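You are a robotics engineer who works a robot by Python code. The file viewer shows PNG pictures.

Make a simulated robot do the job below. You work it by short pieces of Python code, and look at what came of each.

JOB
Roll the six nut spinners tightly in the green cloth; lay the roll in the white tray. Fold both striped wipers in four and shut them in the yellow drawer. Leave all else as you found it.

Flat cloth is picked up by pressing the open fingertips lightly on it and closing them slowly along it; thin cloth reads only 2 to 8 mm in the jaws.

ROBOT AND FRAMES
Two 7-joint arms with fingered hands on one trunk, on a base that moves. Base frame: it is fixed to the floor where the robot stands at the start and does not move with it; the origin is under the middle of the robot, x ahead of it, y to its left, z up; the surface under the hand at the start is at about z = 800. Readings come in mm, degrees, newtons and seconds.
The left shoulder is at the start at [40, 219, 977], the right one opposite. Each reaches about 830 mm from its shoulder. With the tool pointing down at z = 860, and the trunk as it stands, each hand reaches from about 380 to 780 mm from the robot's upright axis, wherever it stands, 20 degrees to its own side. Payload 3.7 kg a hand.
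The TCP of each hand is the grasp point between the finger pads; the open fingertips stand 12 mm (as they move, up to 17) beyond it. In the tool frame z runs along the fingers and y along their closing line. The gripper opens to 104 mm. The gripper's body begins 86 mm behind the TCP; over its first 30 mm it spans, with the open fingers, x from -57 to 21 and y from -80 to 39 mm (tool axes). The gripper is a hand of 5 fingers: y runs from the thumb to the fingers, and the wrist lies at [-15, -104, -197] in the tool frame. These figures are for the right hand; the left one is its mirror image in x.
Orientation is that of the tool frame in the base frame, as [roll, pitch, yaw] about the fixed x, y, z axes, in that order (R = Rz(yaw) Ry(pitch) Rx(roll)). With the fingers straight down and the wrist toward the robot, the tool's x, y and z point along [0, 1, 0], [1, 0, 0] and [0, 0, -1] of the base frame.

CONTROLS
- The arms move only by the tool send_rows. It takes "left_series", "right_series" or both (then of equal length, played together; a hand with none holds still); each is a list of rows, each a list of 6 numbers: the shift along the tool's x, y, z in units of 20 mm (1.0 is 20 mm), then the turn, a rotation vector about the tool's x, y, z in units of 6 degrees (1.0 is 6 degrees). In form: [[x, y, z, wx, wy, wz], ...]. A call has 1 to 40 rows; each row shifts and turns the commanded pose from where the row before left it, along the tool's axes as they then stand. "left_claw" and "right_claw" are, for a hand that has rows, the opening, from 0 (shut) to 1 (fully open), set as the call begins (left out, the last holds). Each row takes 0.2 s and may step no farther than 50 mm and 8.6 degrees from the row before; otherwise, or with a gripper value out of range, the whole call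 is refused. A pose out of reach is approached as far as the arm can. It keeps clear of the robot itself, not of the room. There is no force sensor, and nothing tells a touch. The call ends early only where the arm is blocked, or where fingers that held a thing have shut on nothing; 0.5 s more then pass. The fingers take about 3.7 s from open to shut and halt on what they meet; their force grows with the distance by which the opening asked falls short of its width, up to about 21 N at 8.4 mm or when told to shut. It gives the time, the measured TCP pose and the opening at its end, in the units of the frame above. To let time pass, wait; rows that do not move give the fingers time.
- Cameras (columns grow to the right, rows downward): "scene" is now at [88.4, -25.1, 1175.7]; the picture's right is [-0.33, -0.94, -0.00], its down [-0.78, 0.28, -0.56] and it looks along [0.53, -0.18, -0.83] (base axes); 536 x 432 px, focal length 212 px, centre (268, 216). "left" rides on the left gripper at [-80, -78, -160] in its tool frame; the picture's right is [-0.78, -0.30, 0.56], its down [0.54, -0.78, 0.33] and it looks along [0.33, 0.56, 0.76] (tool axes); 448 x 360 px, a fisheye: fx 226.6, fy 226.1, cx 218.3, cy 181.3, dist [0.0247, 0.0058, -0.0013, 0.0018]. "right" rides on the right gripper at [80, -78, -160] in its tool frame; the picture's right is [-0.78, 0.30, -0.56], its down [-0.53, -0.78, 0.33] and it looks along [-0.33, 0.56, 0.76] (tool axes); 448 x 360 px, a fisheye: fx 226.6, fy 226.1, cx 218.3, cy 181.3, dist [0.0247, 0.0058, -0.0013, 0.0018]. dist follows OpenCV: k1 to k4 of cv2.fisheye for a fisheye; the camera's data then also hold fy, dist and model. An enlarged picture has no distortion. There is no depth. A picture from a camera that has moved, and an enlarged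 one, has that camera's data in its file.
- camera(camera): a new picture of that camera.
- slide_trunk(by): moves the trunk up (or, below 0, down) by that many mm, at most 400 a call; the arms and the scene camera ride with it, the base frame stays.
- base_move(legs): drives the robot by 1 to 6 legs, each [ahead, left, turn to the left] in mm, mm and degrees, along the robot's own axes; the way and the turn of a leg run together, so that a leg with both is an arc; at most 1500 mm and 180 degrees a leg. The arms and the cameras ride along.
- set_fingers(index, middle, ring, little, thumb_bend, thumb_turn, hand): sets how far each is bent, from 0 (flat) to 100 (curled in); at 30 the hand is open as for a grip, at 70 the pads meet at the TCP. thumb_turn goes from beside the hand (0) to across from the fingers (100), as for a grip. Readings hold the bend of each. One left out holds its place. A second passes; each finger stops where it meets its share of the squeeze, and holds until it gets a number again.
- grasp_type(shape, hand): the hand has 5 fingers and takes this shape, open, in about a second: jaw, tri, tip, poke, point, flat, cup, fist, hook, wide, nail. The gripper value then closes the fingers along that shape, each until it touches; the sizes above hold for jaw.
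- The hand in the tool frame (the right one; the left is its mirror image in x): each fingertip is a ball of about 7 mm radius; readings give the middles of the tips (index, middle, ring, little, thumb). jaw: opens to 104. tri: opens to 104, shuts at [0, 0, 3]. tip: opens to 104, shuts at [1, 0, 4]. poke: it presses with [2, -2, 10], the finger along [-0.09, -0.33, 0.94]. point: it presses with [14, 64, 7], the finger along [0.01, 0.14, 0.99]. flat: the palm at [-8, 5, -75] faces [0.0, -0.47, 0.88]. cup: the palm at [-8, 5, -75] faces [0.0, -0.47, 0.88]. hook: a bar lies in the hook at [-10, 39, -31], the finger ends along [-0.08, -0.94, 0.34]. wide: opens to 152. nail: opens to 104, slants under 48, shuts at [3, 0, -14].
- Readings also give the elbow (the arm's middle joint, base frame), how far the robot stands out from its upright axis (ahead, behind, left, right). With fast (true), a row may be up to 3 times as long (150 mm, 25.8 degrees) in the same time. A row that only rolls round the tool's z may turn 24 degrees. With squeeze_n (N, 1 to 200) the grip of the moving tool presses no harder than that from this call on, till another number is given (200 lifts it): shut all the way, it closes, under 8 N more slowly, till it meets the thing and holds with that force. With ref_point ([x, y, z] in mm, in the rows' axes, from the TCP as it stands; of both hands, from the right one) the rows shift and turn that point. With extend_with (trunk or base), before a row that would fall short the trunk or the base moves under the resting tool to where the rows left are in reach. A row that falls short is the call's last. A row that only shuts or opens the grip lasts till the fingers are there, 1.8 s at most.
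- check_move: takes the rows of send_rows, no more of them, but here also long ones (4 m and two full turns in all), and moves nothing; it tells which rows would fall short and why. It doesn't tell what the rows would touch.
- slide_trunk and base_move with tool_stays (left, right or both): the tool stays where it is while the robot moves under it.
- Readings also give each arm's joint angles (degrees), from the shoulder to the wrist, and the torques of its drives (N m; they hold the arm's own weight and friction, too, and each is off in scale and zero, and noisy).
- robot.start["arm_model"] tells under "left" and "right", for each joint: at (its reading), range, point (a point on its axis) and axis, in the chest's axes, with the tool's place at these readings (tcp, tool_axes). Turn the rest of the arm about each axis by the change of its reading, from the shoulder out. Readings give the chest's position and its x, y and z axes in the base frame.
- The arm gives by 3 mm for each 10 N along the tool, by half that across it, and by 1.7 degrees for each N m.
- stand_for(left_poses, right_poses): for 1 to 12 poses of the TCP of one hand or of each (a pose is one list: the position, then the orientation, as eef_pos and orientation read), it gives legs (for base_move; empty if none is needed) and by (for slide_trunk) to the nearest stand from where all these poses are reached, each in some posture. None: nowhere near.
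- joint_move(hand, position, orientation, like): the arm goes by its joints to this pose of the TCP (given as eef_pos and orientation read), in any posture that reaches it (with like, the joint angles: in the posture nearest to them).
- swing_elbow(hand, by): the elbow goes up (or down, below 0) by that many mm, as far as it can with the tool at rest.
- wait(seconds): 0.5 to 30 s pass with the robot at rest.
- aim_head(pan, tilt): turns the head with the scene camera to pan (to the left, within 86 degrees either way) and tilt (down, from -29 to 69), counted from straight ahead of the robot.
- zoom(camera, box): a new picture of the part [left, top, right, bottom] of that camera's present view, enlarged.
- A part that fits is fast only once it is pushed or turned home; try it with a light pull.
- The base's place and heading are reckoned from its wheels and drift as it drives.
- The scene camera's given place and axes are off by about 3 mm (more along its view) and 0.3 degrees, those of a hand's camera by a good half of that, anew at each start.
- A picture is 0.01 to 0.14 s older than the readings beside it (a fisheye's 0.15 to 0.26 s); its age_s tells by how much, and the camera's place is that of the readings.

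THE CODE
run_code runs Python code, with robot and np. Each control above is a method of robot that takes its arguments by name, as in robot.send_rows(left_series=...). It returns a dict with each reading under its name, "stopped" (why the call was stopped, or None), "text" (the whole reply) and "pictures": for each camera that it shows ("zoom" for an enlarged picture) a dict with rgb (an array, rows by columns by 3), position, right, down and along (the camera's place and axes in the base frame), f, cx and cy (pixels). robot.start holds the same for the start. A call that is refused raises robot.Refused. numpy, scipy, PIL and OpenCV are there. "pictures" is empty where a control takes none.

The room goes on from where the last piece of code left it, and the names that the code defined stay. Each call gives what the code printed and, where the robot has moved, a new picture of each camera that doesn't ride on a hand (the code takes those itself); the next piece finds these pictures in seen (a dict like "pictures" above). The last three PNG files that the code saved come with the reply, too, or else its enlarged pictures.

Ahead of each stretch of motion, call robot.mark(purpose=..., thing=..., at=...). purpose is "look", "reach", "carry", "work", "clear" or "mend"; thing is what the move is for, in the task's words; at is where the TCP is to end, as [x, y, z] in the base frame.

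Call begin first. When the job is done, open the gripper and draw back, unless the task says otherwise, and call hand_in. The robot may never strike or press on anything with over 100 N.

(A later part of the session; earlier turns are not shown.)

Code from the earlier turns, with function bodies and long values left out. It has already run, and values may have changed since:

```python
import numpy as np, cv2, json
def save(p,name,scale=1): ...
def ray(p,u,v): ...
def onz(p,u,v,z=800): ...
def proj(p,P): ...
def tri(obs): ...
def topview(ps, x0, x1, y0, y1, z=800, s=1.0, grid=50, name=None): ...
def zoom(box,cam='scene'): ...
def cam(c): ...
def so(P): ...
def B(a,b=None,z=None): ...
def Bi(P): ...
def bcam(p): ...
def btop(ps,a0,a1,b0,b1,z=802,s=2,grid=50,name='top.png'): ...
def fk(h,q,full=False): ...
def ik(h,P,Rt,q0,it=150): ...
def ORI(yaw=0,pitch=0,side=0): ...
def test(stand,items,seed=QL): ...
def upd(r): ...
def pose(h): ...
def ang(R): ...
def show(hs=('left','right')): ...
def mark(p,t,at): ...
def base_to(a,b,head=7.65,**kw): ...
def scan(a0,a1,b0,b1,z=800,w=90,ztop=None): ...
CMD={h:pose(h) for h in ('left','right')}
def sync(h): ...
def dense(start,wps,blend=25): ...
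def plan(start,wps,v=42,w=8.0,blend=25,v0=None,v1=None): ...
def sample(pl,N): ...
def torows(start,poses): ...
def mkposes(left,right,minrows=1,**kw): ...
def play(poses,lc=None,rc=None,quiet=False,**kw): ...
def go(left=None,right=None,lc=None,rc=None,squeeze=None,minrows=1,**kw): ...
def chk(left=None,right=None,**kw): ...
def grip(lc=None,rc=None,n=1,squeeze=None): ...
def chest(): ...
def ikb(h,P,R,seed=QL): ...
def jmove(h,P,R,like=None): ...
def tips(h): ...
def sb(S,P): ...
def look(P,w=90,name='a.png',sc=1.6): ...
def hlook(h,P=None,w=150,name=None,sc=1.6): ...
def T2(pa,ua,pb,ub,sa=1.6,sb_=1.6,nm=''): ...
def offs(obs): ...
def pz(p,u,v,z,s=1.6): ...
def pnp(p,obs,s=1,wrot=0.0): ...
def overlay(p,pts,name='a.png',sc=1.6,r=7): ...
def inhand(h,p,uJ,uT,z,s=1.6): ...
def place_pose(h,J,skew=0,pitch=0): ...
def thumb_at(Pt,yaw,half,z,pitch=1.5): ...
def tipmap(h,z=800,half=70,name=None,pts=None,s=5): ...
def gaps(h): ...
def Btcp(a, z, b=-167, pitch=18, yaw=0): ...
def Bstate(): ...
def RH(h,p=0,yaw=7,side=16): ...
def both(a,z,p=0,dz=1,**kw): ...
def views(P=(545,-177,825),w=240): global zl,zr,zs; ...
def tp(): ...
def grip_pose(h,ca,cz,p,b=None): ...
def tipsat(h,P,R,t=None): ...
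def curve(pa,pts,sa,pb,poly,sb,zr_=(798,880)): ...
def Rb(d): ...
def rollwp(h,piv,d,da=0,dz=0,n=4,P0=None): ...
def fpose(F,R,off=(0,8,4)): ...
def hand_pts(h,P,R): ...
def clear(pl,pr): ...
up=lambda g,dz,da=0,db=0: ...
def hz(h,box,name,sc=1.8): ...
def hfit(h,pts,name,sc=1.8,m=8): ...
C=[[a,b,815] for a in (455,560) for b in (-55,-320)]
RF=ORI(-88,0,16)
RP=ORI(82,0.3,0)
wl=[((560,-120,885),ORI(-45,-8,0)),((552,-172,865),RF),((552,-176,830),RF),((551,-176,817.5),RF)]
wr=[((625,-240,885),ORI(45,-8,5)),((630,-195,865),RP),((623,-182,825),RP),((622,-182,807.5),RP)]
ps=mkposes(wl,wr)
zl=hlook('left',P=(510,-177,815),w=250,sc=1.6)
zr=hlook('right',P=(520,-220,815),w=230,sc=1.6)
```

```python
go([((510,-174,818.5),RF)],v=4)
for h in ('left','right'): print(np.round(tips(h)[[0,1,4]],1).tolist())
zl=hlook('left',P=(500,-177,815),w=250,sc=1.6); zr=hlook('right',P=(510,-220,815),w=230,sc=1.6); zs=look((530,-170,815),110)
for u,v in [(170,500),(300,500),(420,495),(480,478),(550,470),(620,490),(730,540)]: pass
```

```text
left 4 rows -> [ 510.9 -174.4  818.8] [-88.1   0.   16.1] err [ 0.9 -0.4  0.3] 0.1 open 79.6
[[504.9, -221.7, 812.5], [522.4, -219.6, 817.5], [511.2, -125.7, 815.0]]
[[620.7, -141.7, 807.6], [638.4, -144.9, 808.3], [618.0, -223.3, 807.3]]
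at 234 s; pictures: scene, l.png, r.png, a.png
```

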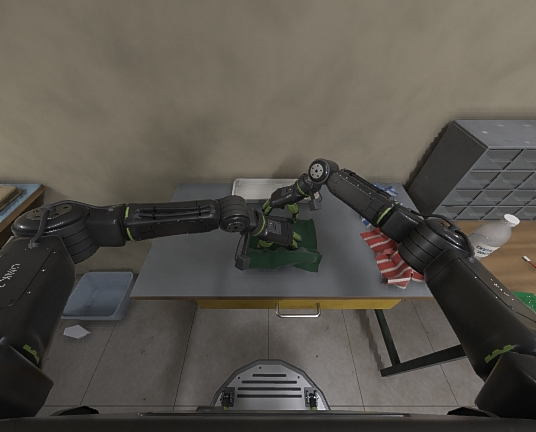

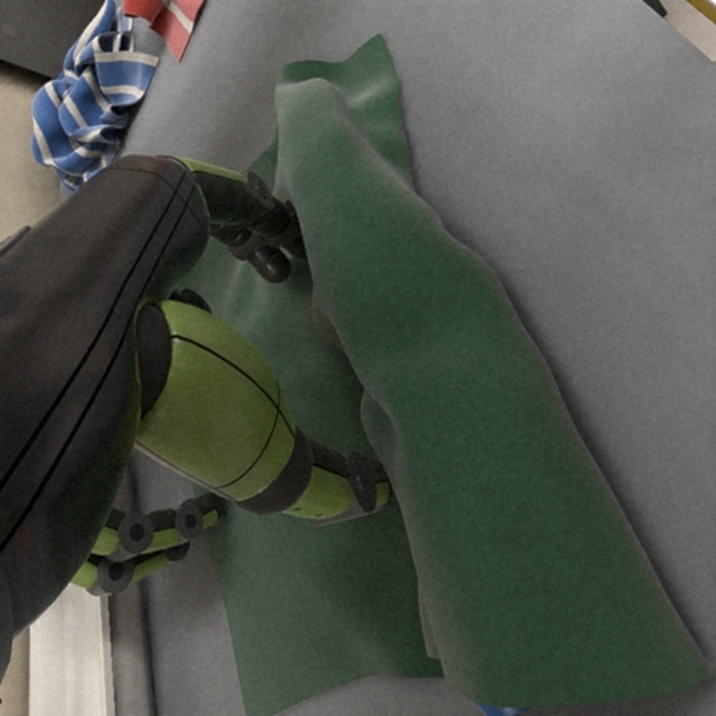

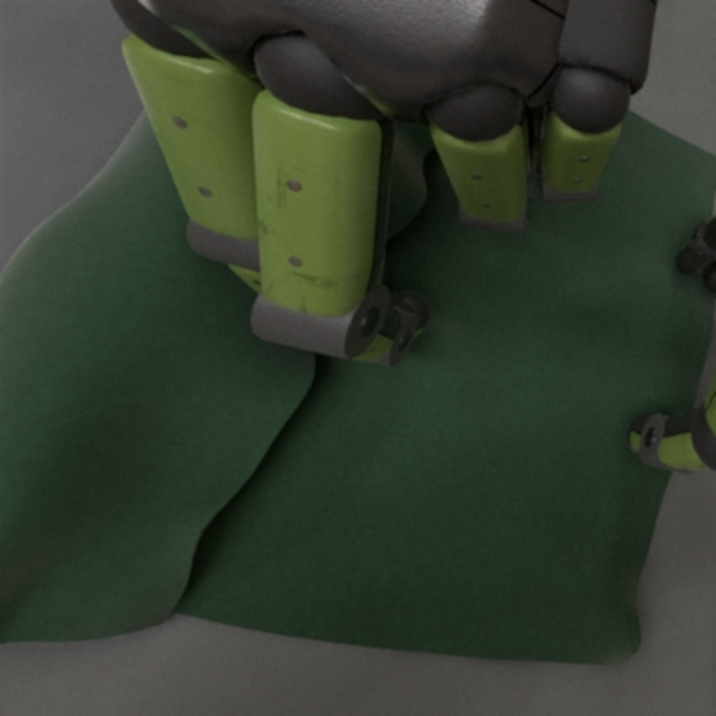

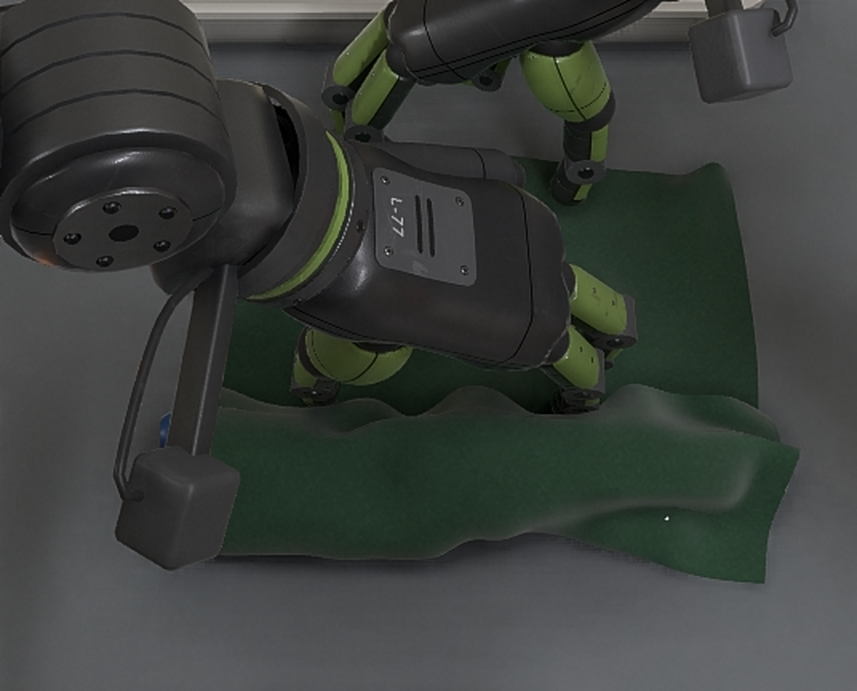

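```python
WL=ORI(-10,0.3,0); WR=ORI(10,0.3,0)
mark('clear','green cloth',(526,-174,822))
go([((524,-174,821),RF)],v=5,minrows=3)
wl=[((530,-170,862),RF),((570,-105,880),ORI(-45,0,4)),((616,-88,845),WL)]
wr=[((624,-188,845),RP),((625,-255,872),ORI(45,0,0)),((610,-268,845),WR)]
ps=mkposes(wl,wr); print([round(clear(a,b)) for a,b in zip(ps['left'],ps['right'])])
r=chk(wl,wr)
if 'every row' in r['text']:
    mark('reach','green cloth',(616,-88,845))
    go(wl,wr,lc=52,rc=52)
    zs=look((550,-180,815),110)
    C=[[a,b,810] for a in (450,650) for b in (-55,-310)]
    zl=hfit('left',C,'l.png'); zr=hfit('right',C,'r.png')
    btop([cam('left'),zl],430,680,-340,-30,804,3,20,'l.png'); btop([cam('right'),zr],430,680,-340,-30,804,3,20,'r.png')
```

```text
left 3 rows -> [ 524.8 -174.   821.6] [-88.1   0.   16.1] err [ 0.8 -0.   0.6] 0.1 open 88.1
[30, 25, 23, 29, 46, 57, 63, 57, 34, 13, -4]
11 rows: every row is in reach
left fingertips at the last pose, as now bent (base frame): [[674.0, -15.0, 842.0], [675.0, 1.0, 842.0], [617.0, 21.0, 900.0], [616.0, 32.0, 907.0], [571.0, -3.0, 842.0]]
right fingertips at the last pose, as now bent (base frame): [[677.0, -165.0, 843.0], [682.0, -182.0, 843.0], [642.0, -211.0, 903.0], [644.0, -222.0, 909.0], [602.0, -197.0, 844.0]]
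left 11 rows -> [617.2 -88.  845.4] [-9.9  0.5 -0.3] err [ 1.2 -0.   0.4] 0.4 open 51.9
right 11 rows -> [ 611.9 -268.7  846.2] [ 9.9  0.5 -0.3] err [ 1.9 -0.7  1.2] 0.4 open 51.9
at 238 s; pictures: scene, a.png, l.png, r.png
```

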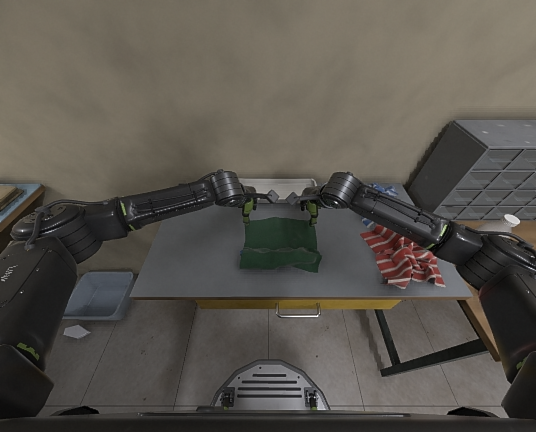

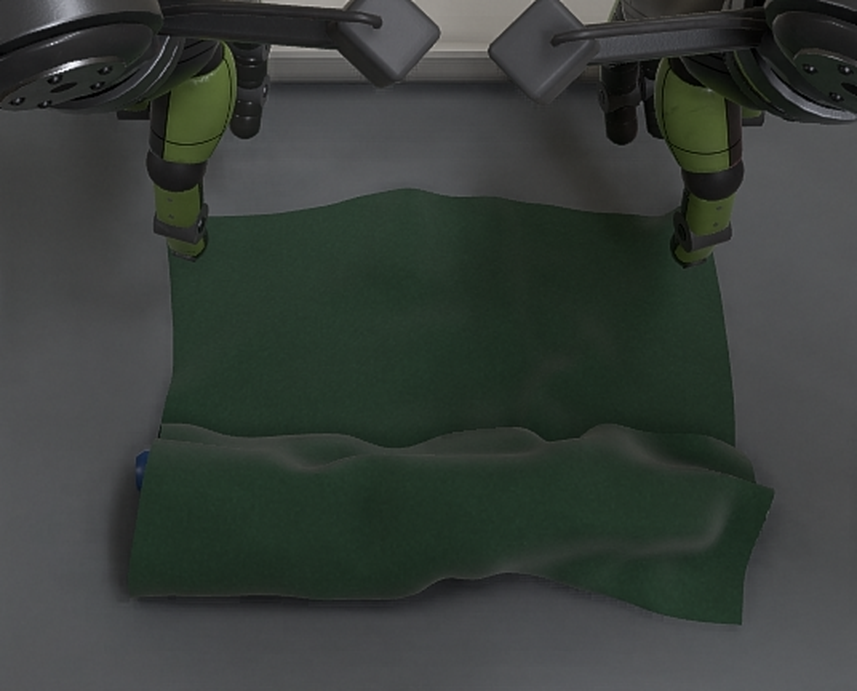

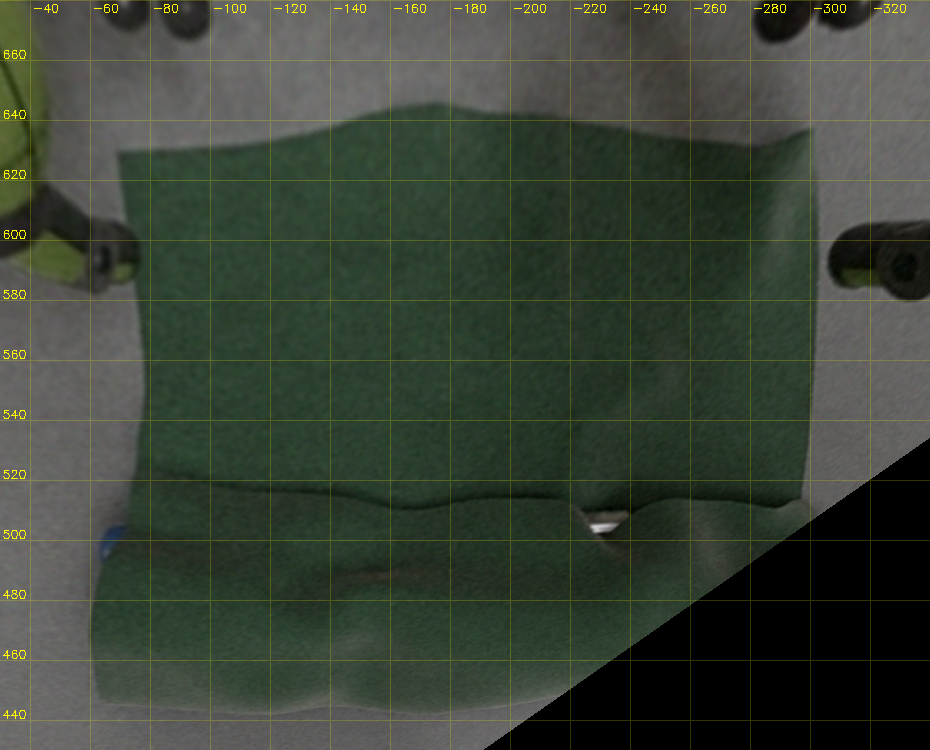

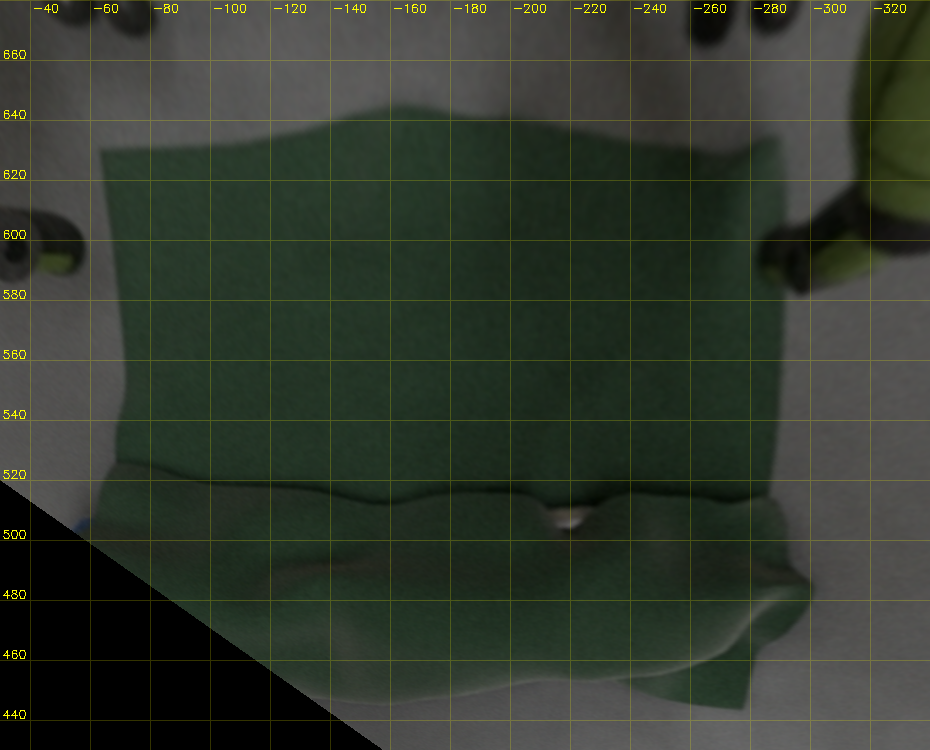

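```python
WL=ORI(-13,0.4,0); WR=ORI(13,0.4,0)
dl=WL[:,1]*[1,1,0]; dr=WR[:,1]*[1,1,0]
Pl=np.array([610,-93,807.8]); Pr=np.array([608,-269,807.3])
mark('reach','green cloth',Pl)
go([(Pl+[0,0,12],WL),(Pl,WL)],[(Pr+[0,0,12],WR),(Pr,WR)],v=20,minrows=4)
mark('work','green cloth',Pl-24*dl)
go([(Pl-24*dl,WL)],[(Pr-24*dr,WR)],lc=0,rc=0,squeeze=18,minrows=10)
print(gaps('left'),gaps('right'))
zl=hlook('left',w=120); zr=hlook('right',w=120); zs=look((560,-180,815),110)
```

```text
left 4 rows -> [611.1 -93.6 810.8] [-12.8   0.4  -0.3] err [ 1.1 -0.6  3. ] 0.3 open 51.9
right 4 rows -> [ 610.2 -269.7  810.9] [13.1  0.4  0. ] err [ 2.2 -0.7  3.6] 0.1 open 52.3
left 10 rows -> [587.6 -87.6 809.5] [-12.8   0.4  -0.3] err [1.  0.  1.7] 0.3 open 8.2
right 10 rows -> [ 588.  -274.4  812.1] [13.1  0.6  0.1] err [ 3.4 -0.   4.8] 0.3 open 0.0
(array([16. , 18.4]), [[-6.7, -2.1, 2.9], [9.1, -1.5, 0.7], [-1.0, -16.9, 1.1]]) (array([18.1, 17.3]), [[9.3, 2.0, 3.9], [-9.0, 2.6, 4.9], [-1.1, -12.8, 4.1]])
at 242 s; pictures: scene, l.png, r.png, a.png
```

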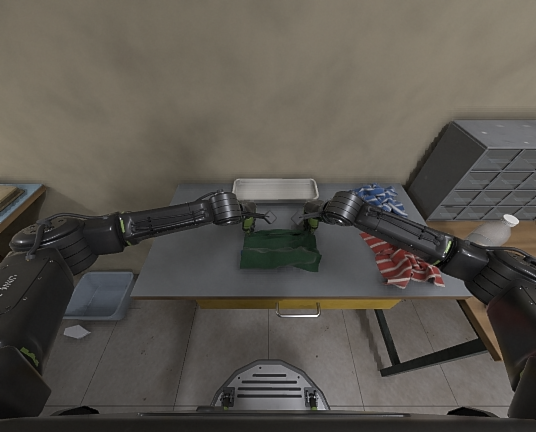

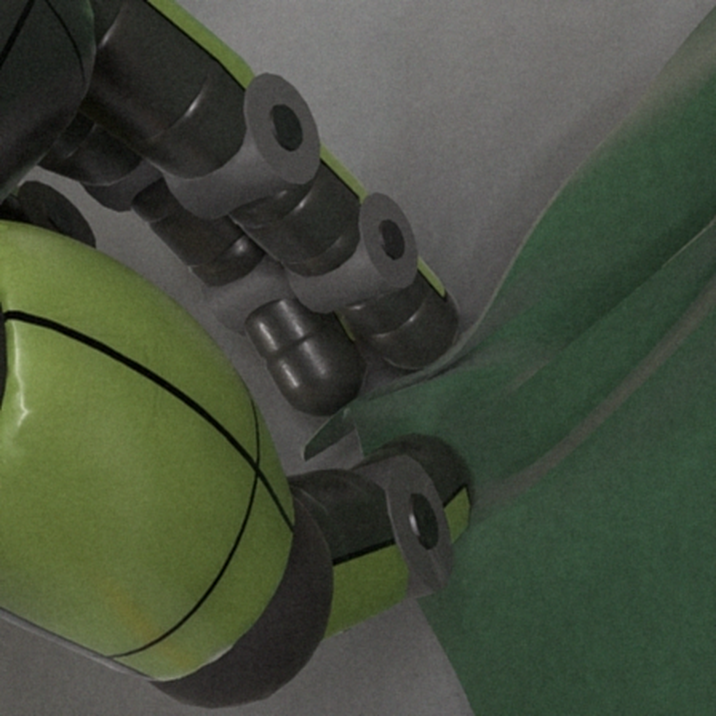

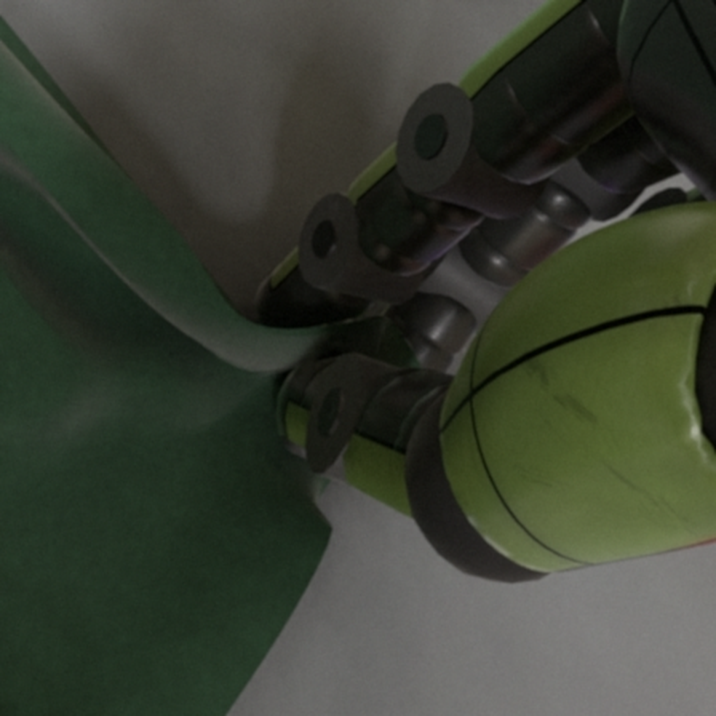

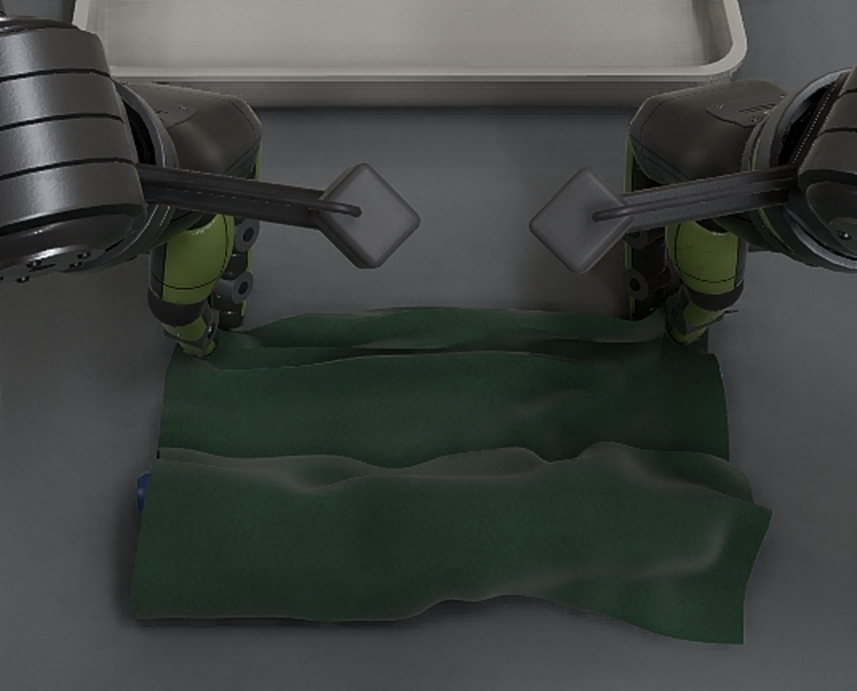

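```python
Pl=CMD['left'][0].copy(); Pr=CMD['right'][0].copy()
mark('work','roll the green cloth over the nut spinners',(545,-85,868))
go([((582,Pl[1],828),WL),((548,Pl[1]+2,868),WL)],[((580,Pr[1],828),WR),((546,Pr[1],868),WR)],v=18)
print(gaps('left'),gaps('right'))
zl=hlook('left',w=200); zr=hlook('right',w=200); zs=look((530,-180,835),110)
```

```text
left 5 rows -> [549.3 -85.7 868.4] [-12.7   0.4  -0.3] err [ 1.3 -0.1  0.4] 0.4 open 0.0
right 5 rows -> [ 546.8 -275.1  870.2] [13.   0.3  0. ] err [ 0.8 -0.7  2.2] 0.1 open 0.0
(array([14.1, 12.2]), [[-10.1, -2.5, 3.2], [8.6, -8.1, 0.1], [-1.9, -13.9, 2.2]]) (array([13.4, 14.7]), [[10.4, -1.5, 2.7], [-8.8, 1.9, 3.8], [0.0, -9.9, 3.2]])
at 244 s; pictures: scene, l.png, r.png, a.png
```

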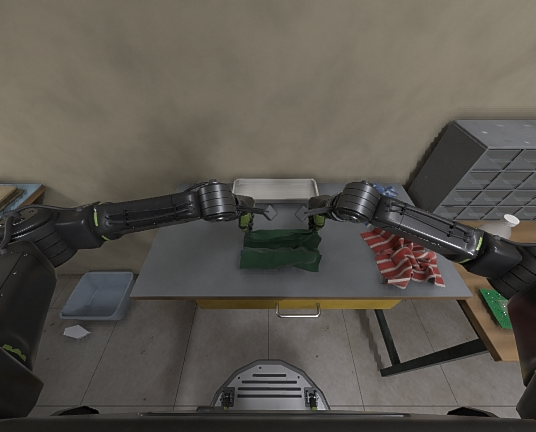

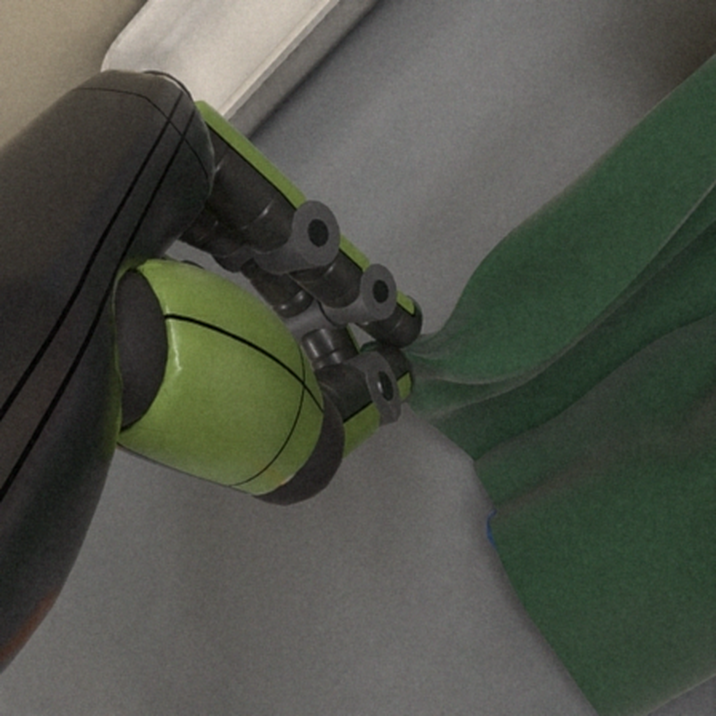

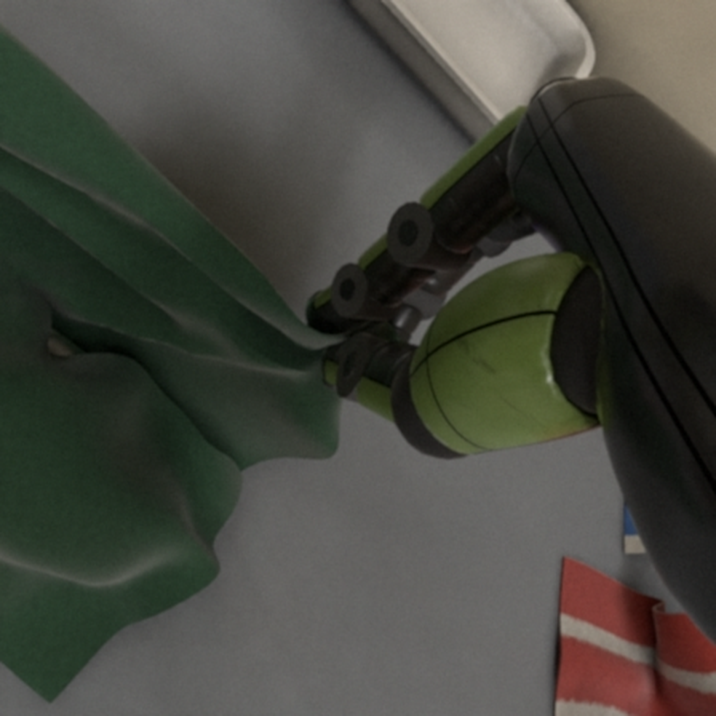

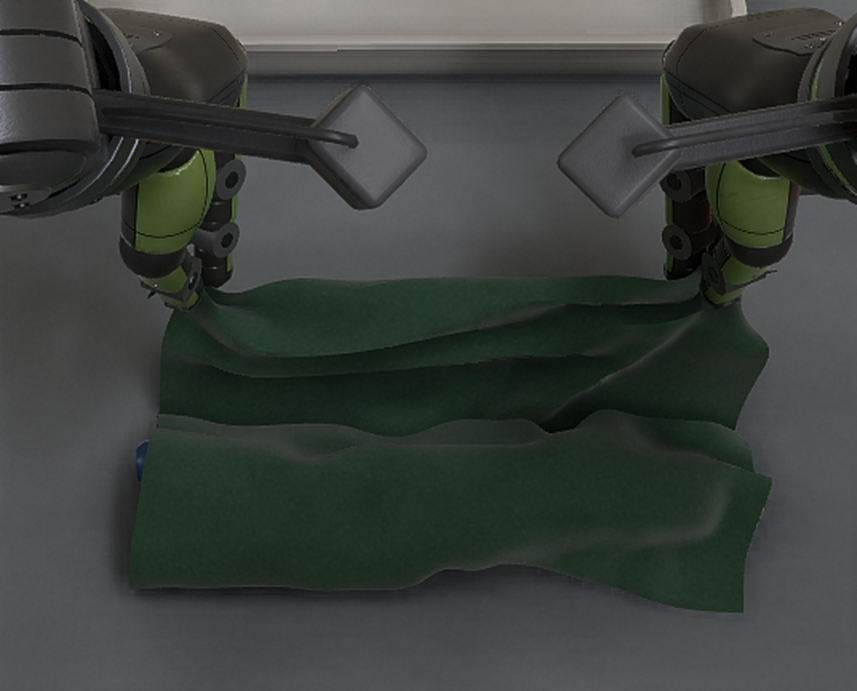

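```python
mark('mend','green cloth',(590,-86,818))
go([((582,-85,835),WL),((590,-85,818),WL)],[((580,-275,835),WR),((588,-275,817),WR)],v=20)
go([((606,-89,817.5),WL),((632,-94,818),WL),((636,-95,842),WL)],[((604,-272,816.5),WR),((630,-268,817),WR),((634,-267,842),WR)],lc=46,rc=46,v=11)
zs=look((560,-180,815),110)
C=[[a,b,810] for a in (490,650) for b in (-55,-310)]
zl=hfit('left',C,'l.png'); zr=hfit('right',C,'r.png')
```

```text
left 4 rows -> [590.9 -85.  817.9] [-12.7   0.3  -0.3] err [ 0.9 -0.  -0.1] 0.4 open 0.0
right 4 rows -> [ 589.2 -275.7  818.9] [13.   0.2  0. ] err [ 1.2 -0.7  1.9] 0.2 open 0.0
left 6 rows -> [636.8 -94.6 841.7] [-12.7   0.3  -0.1] err [ 0.8  0.4 -0.3] 0.3 open 45.2
right 6 rows -> [ 635.  -267.2  844.5] [13.   0.3  0. ] err [ 1.  -0.2  2.5] 0.1 open 46.0
at 247 s; pictures: scene, a.png, l.png, r.png
```

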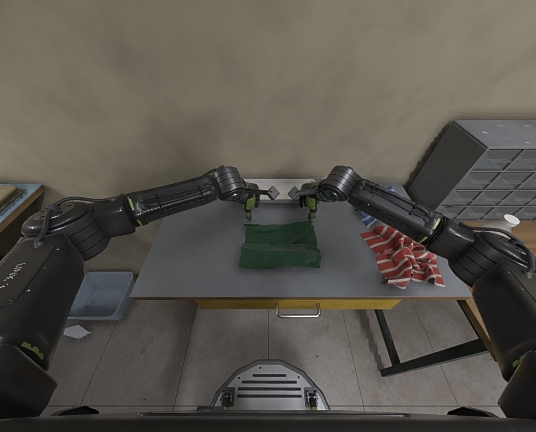

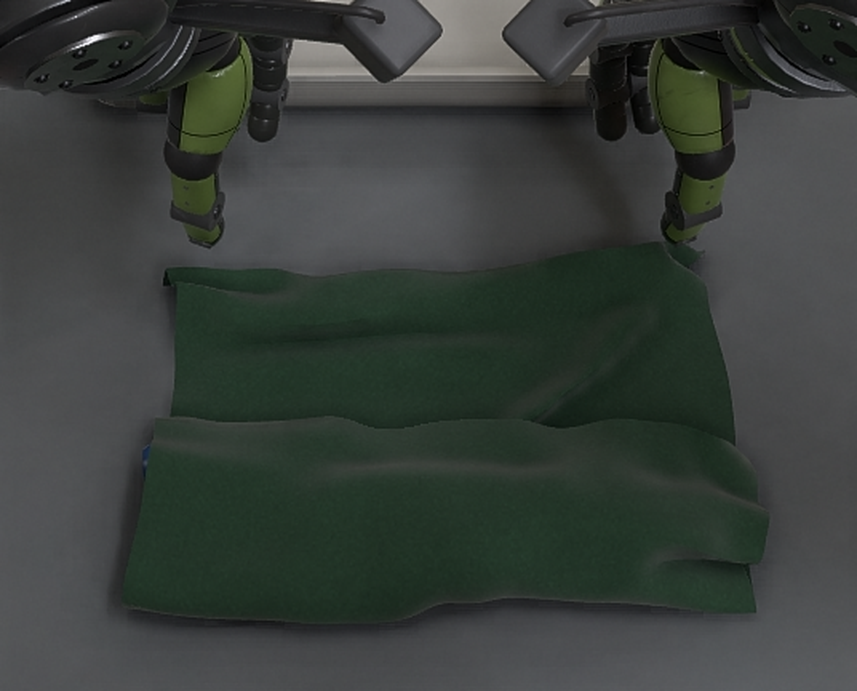

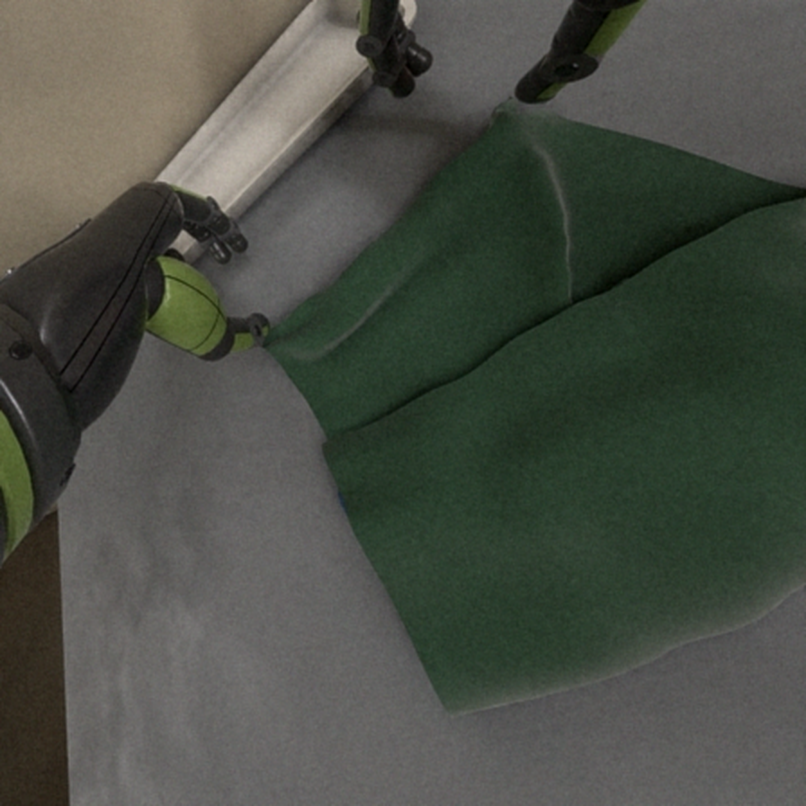

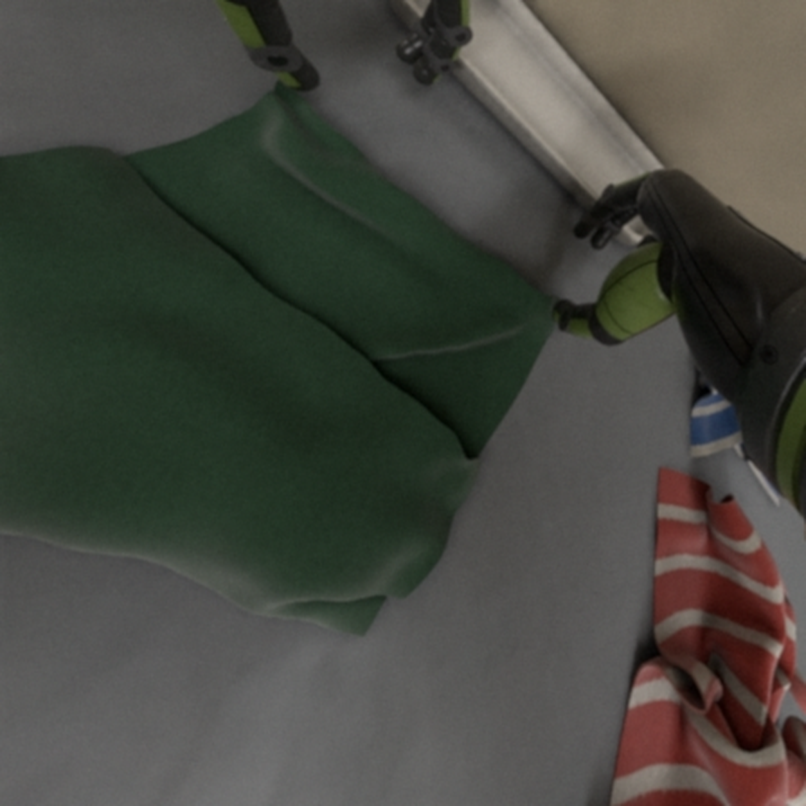

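```python
btop([cam('left'),zl],430,680,-340,-30,806,3,20,'l.png'); btop([cam('right'),zr],430,680,-340,-30,806,3,20,'r.png')
for u,v in [(170,268),(400,270),(660,242),(155,420),(400,427),(650,420),(125,605),(380,622),(520,598),(755,610)]: print((u,v),np.round(pz(zs,u,v,808)))
zs2=look((610,-180,810),80,sc=2)
```

```text
(170, 268) [612. -70. 808.]
(400, 270) [ 611. -169.  808.]
(660, 242) [ 626. -283.  808.]
(155, 420) [533. -70. 808.]
(400, 427) [ 530. -167.  808.]
(650, 420) [ 533. -267.  808.]
(125, 605) [452. -65. 808.]
(380, 622) [ 445. -159.  808.]
(520, 598) [ 454. -210.  808.]
(755, 610) [ 449. -296.  808.]
at 247 s; pictures: l.png, r.png, a.png
```

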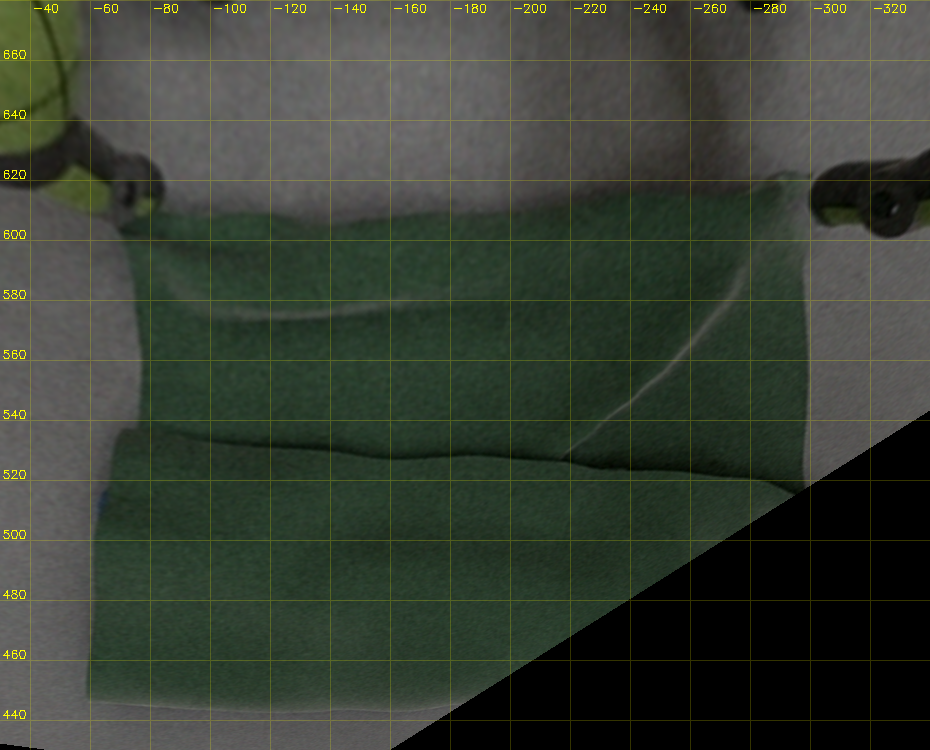

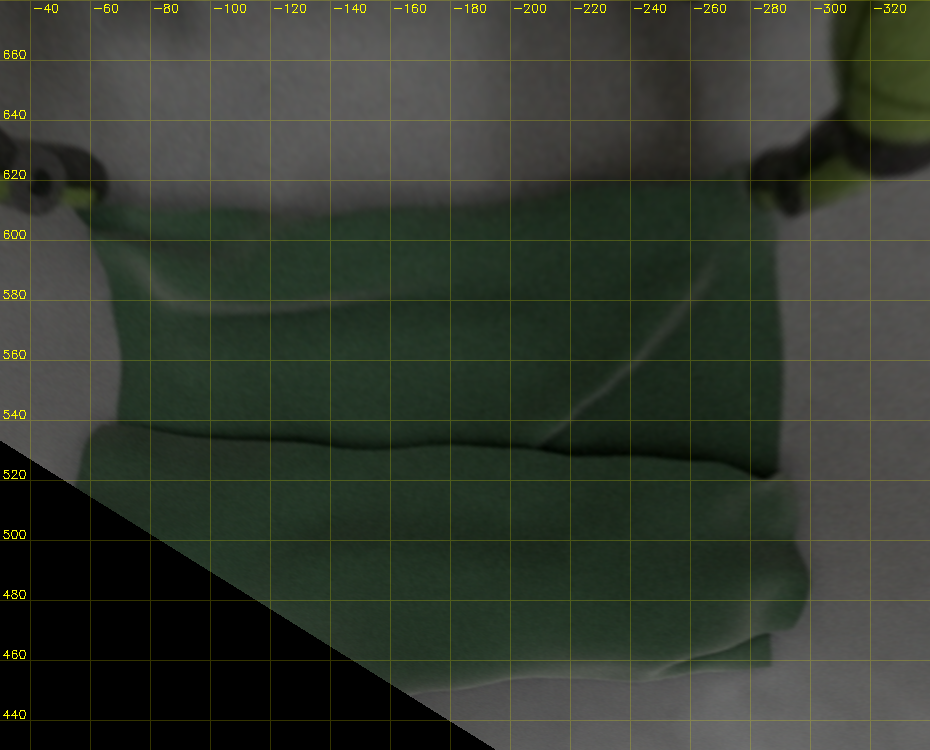

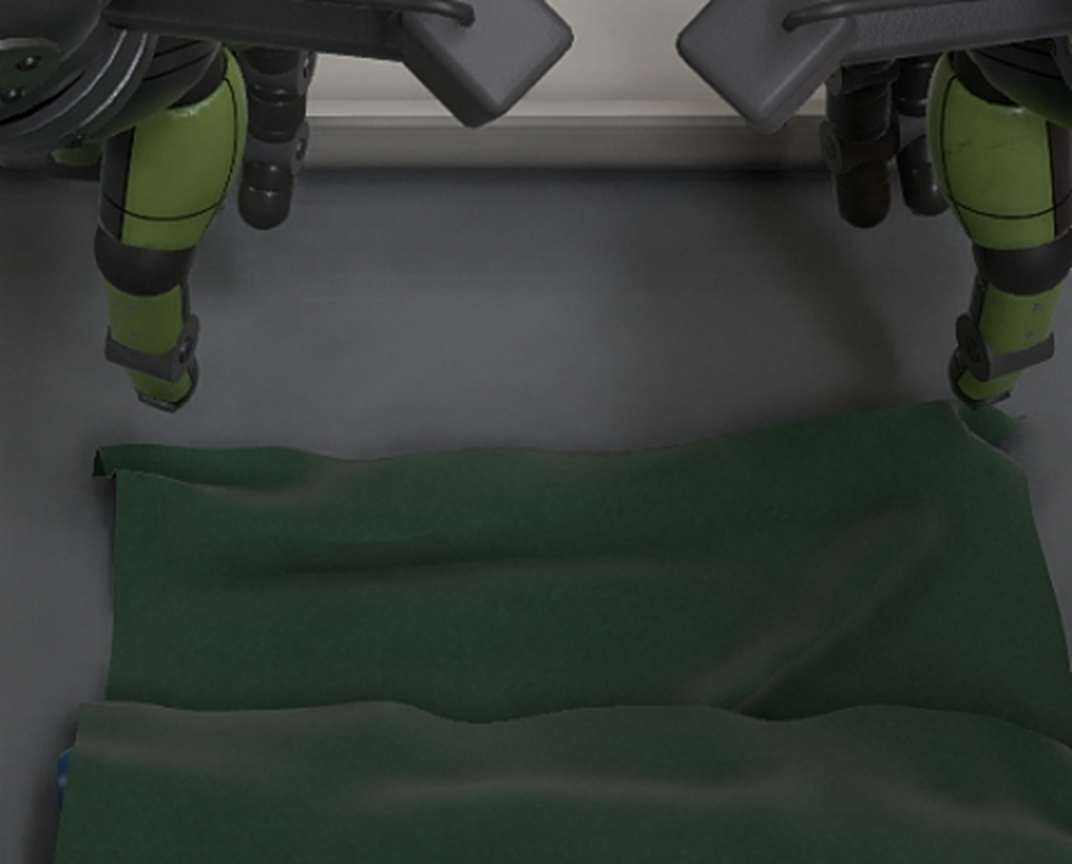

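```python
RF=ORI(-88,0,16); RP=ORI(82,0.3,0)
wl=[((590,-75,880),ORI(-45,0,6)),((535,-150,885),RF),((524,-170,880),RF)]
wr=[((628,-262,868),ORI(45,0,0)),((606,-200,850),RP),((603,-182,825),RP),((602,-182,808),RP)]
ps=mkposes(wl,wr); cl=[round(clear(a,b)) for a,b in zip(ps['left'],ps['right'])]; print(cl)
r=chk(wl,wr)
if 'every row' in r['text'] and min(cl)>-3:
    mark('reach','green cloth',(602,-182,808))
    go(wl,wr,lc=88,rc=66)
    mark('work','green cloth',(630,-182,808))
    go([((546,-176,868),RF),((548,-176,818),RF)],[((630,-182,807.8),RP)],v=12,minrows=7)
    for h in ('left','right'): print(np.round(tips(h)[[0,1,4]],1).tolist())
    zl=hlook('left',P=(540,-177,815),w=250,sc=1.6); zr=hlook('right',P=(560,-220,815),w=230,sc=1.6); zs=look((540,-170,815),110)
```

```text
[23, 51, 80, 80, 68, 52, 32, 23, 9, 26, 13]
11 rows: every row is in reach
left fingertips at the last pose, as now bent (base frame): [[541.0, -129.0, 874.0], [558.0, -126.0, 879.0], [550.0, -90.0, 940.0], [559.0, -87.0, 950.0], [539.0, -67.0, 877.0]]
right fingertips at the last pose, as now bent (base frame): [[615.0, -71.0, 806.0], [632.0, -71.0, 806.0], [647.0, -108.0, 866.0], [658.0, -109.0, 872.0], [622.0, -132.0, 807.0]]
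left 11 rows -> [ 525.8 -169.5  879.9] [-87.8   0.1  16.1] err [ 1.8  0.5 -0.1] 0.3 open 88.5
right 11 rows -> [ 603.3 -182.1  811.8] [81.9  0.6  0.1] err [ 1.3 -0.1  3.8] 0.3 open 65.5
left 7 rows -> [ 549.7 -175.4  817.8] [-87.9   0.1  16.1] err [ 1.7  0.6 -0.2] 0.2 open 88.5
right 7 rows -> [ 630.5 -181.1  811.4] [82.1  0.5  0.1] err [0.5 0.9 3.6] 0.3 open 65.1
[[544.5, -226.5, 811.9], [561.4, -226.8, 816.2], [548.3, -122.9, 814.3]]
[[626.7, -140.5, 807.6], [645.1, -142.5, 807.8], [624.4, -221.6, 808.0]]
at 253 s; pictures: scene, l.png, r.png, a.png
```

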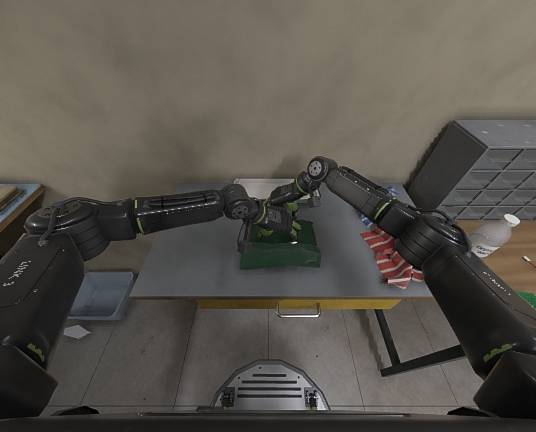

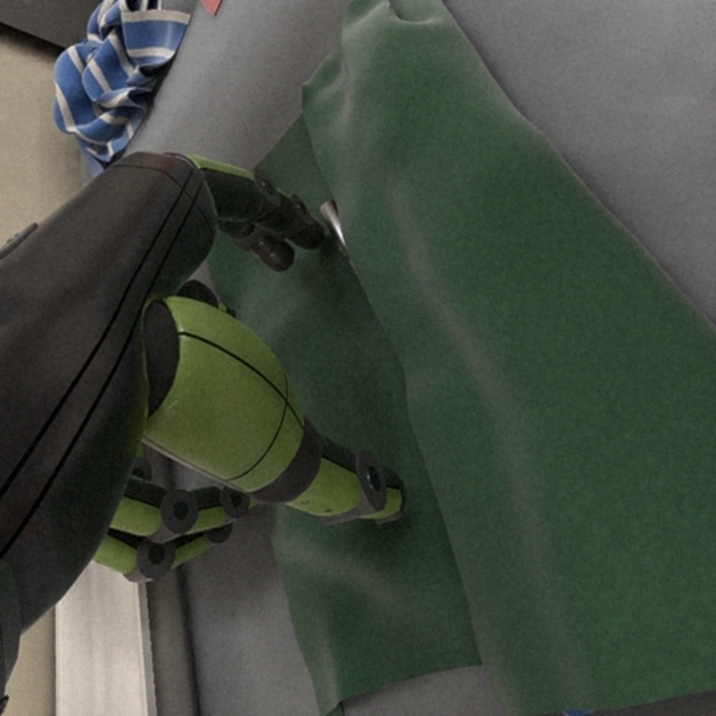

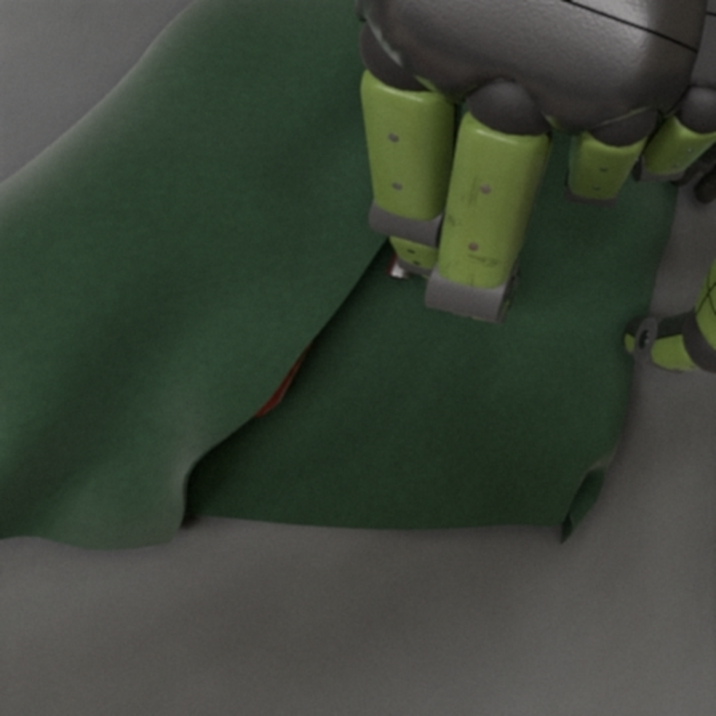

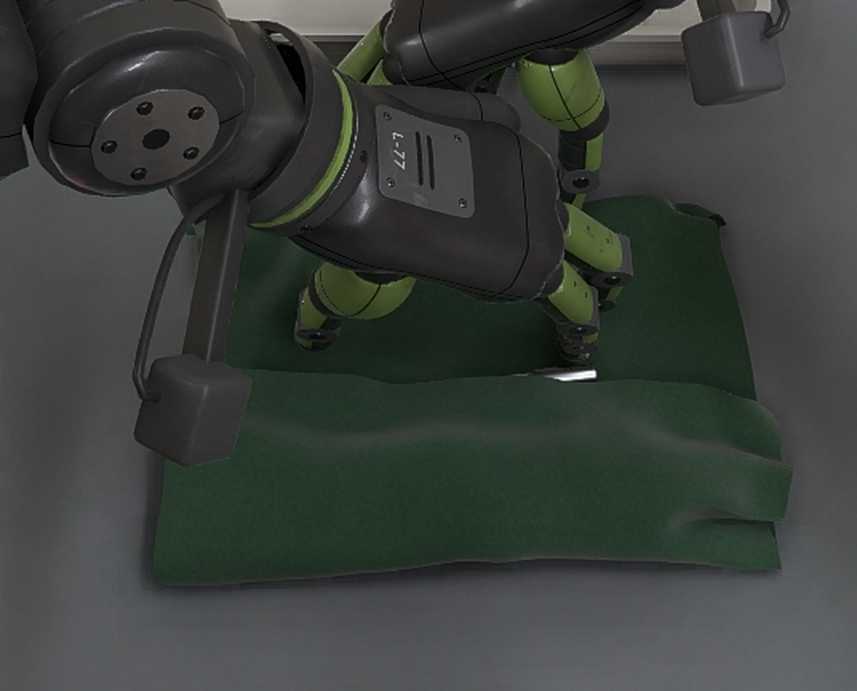

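```python
T2(zl,(328,205),zs,(596,375),1.6,1.6,'blue socket end')
print(pz(zl,328,205,810),pz(zs,596,375,810))
zl=hlook('left',P=(520,-75,815),w=150,sc=1.8,name='l.png'); zr=hlook('right',P=(500,-280,815),w=150,sc=1.8,name='r.png')
zs=look((500,-177,815),100,sc=1.8)
```

```text
blue socket end [ 535.6 -237.   804.7] [1.3 1.3]
[ 530.04396903 -231.41654709  810.        ] [ 533.56088406 -236.14136581  810.        ]
at 253 s; pictures: l.png, r.png, a.png
```

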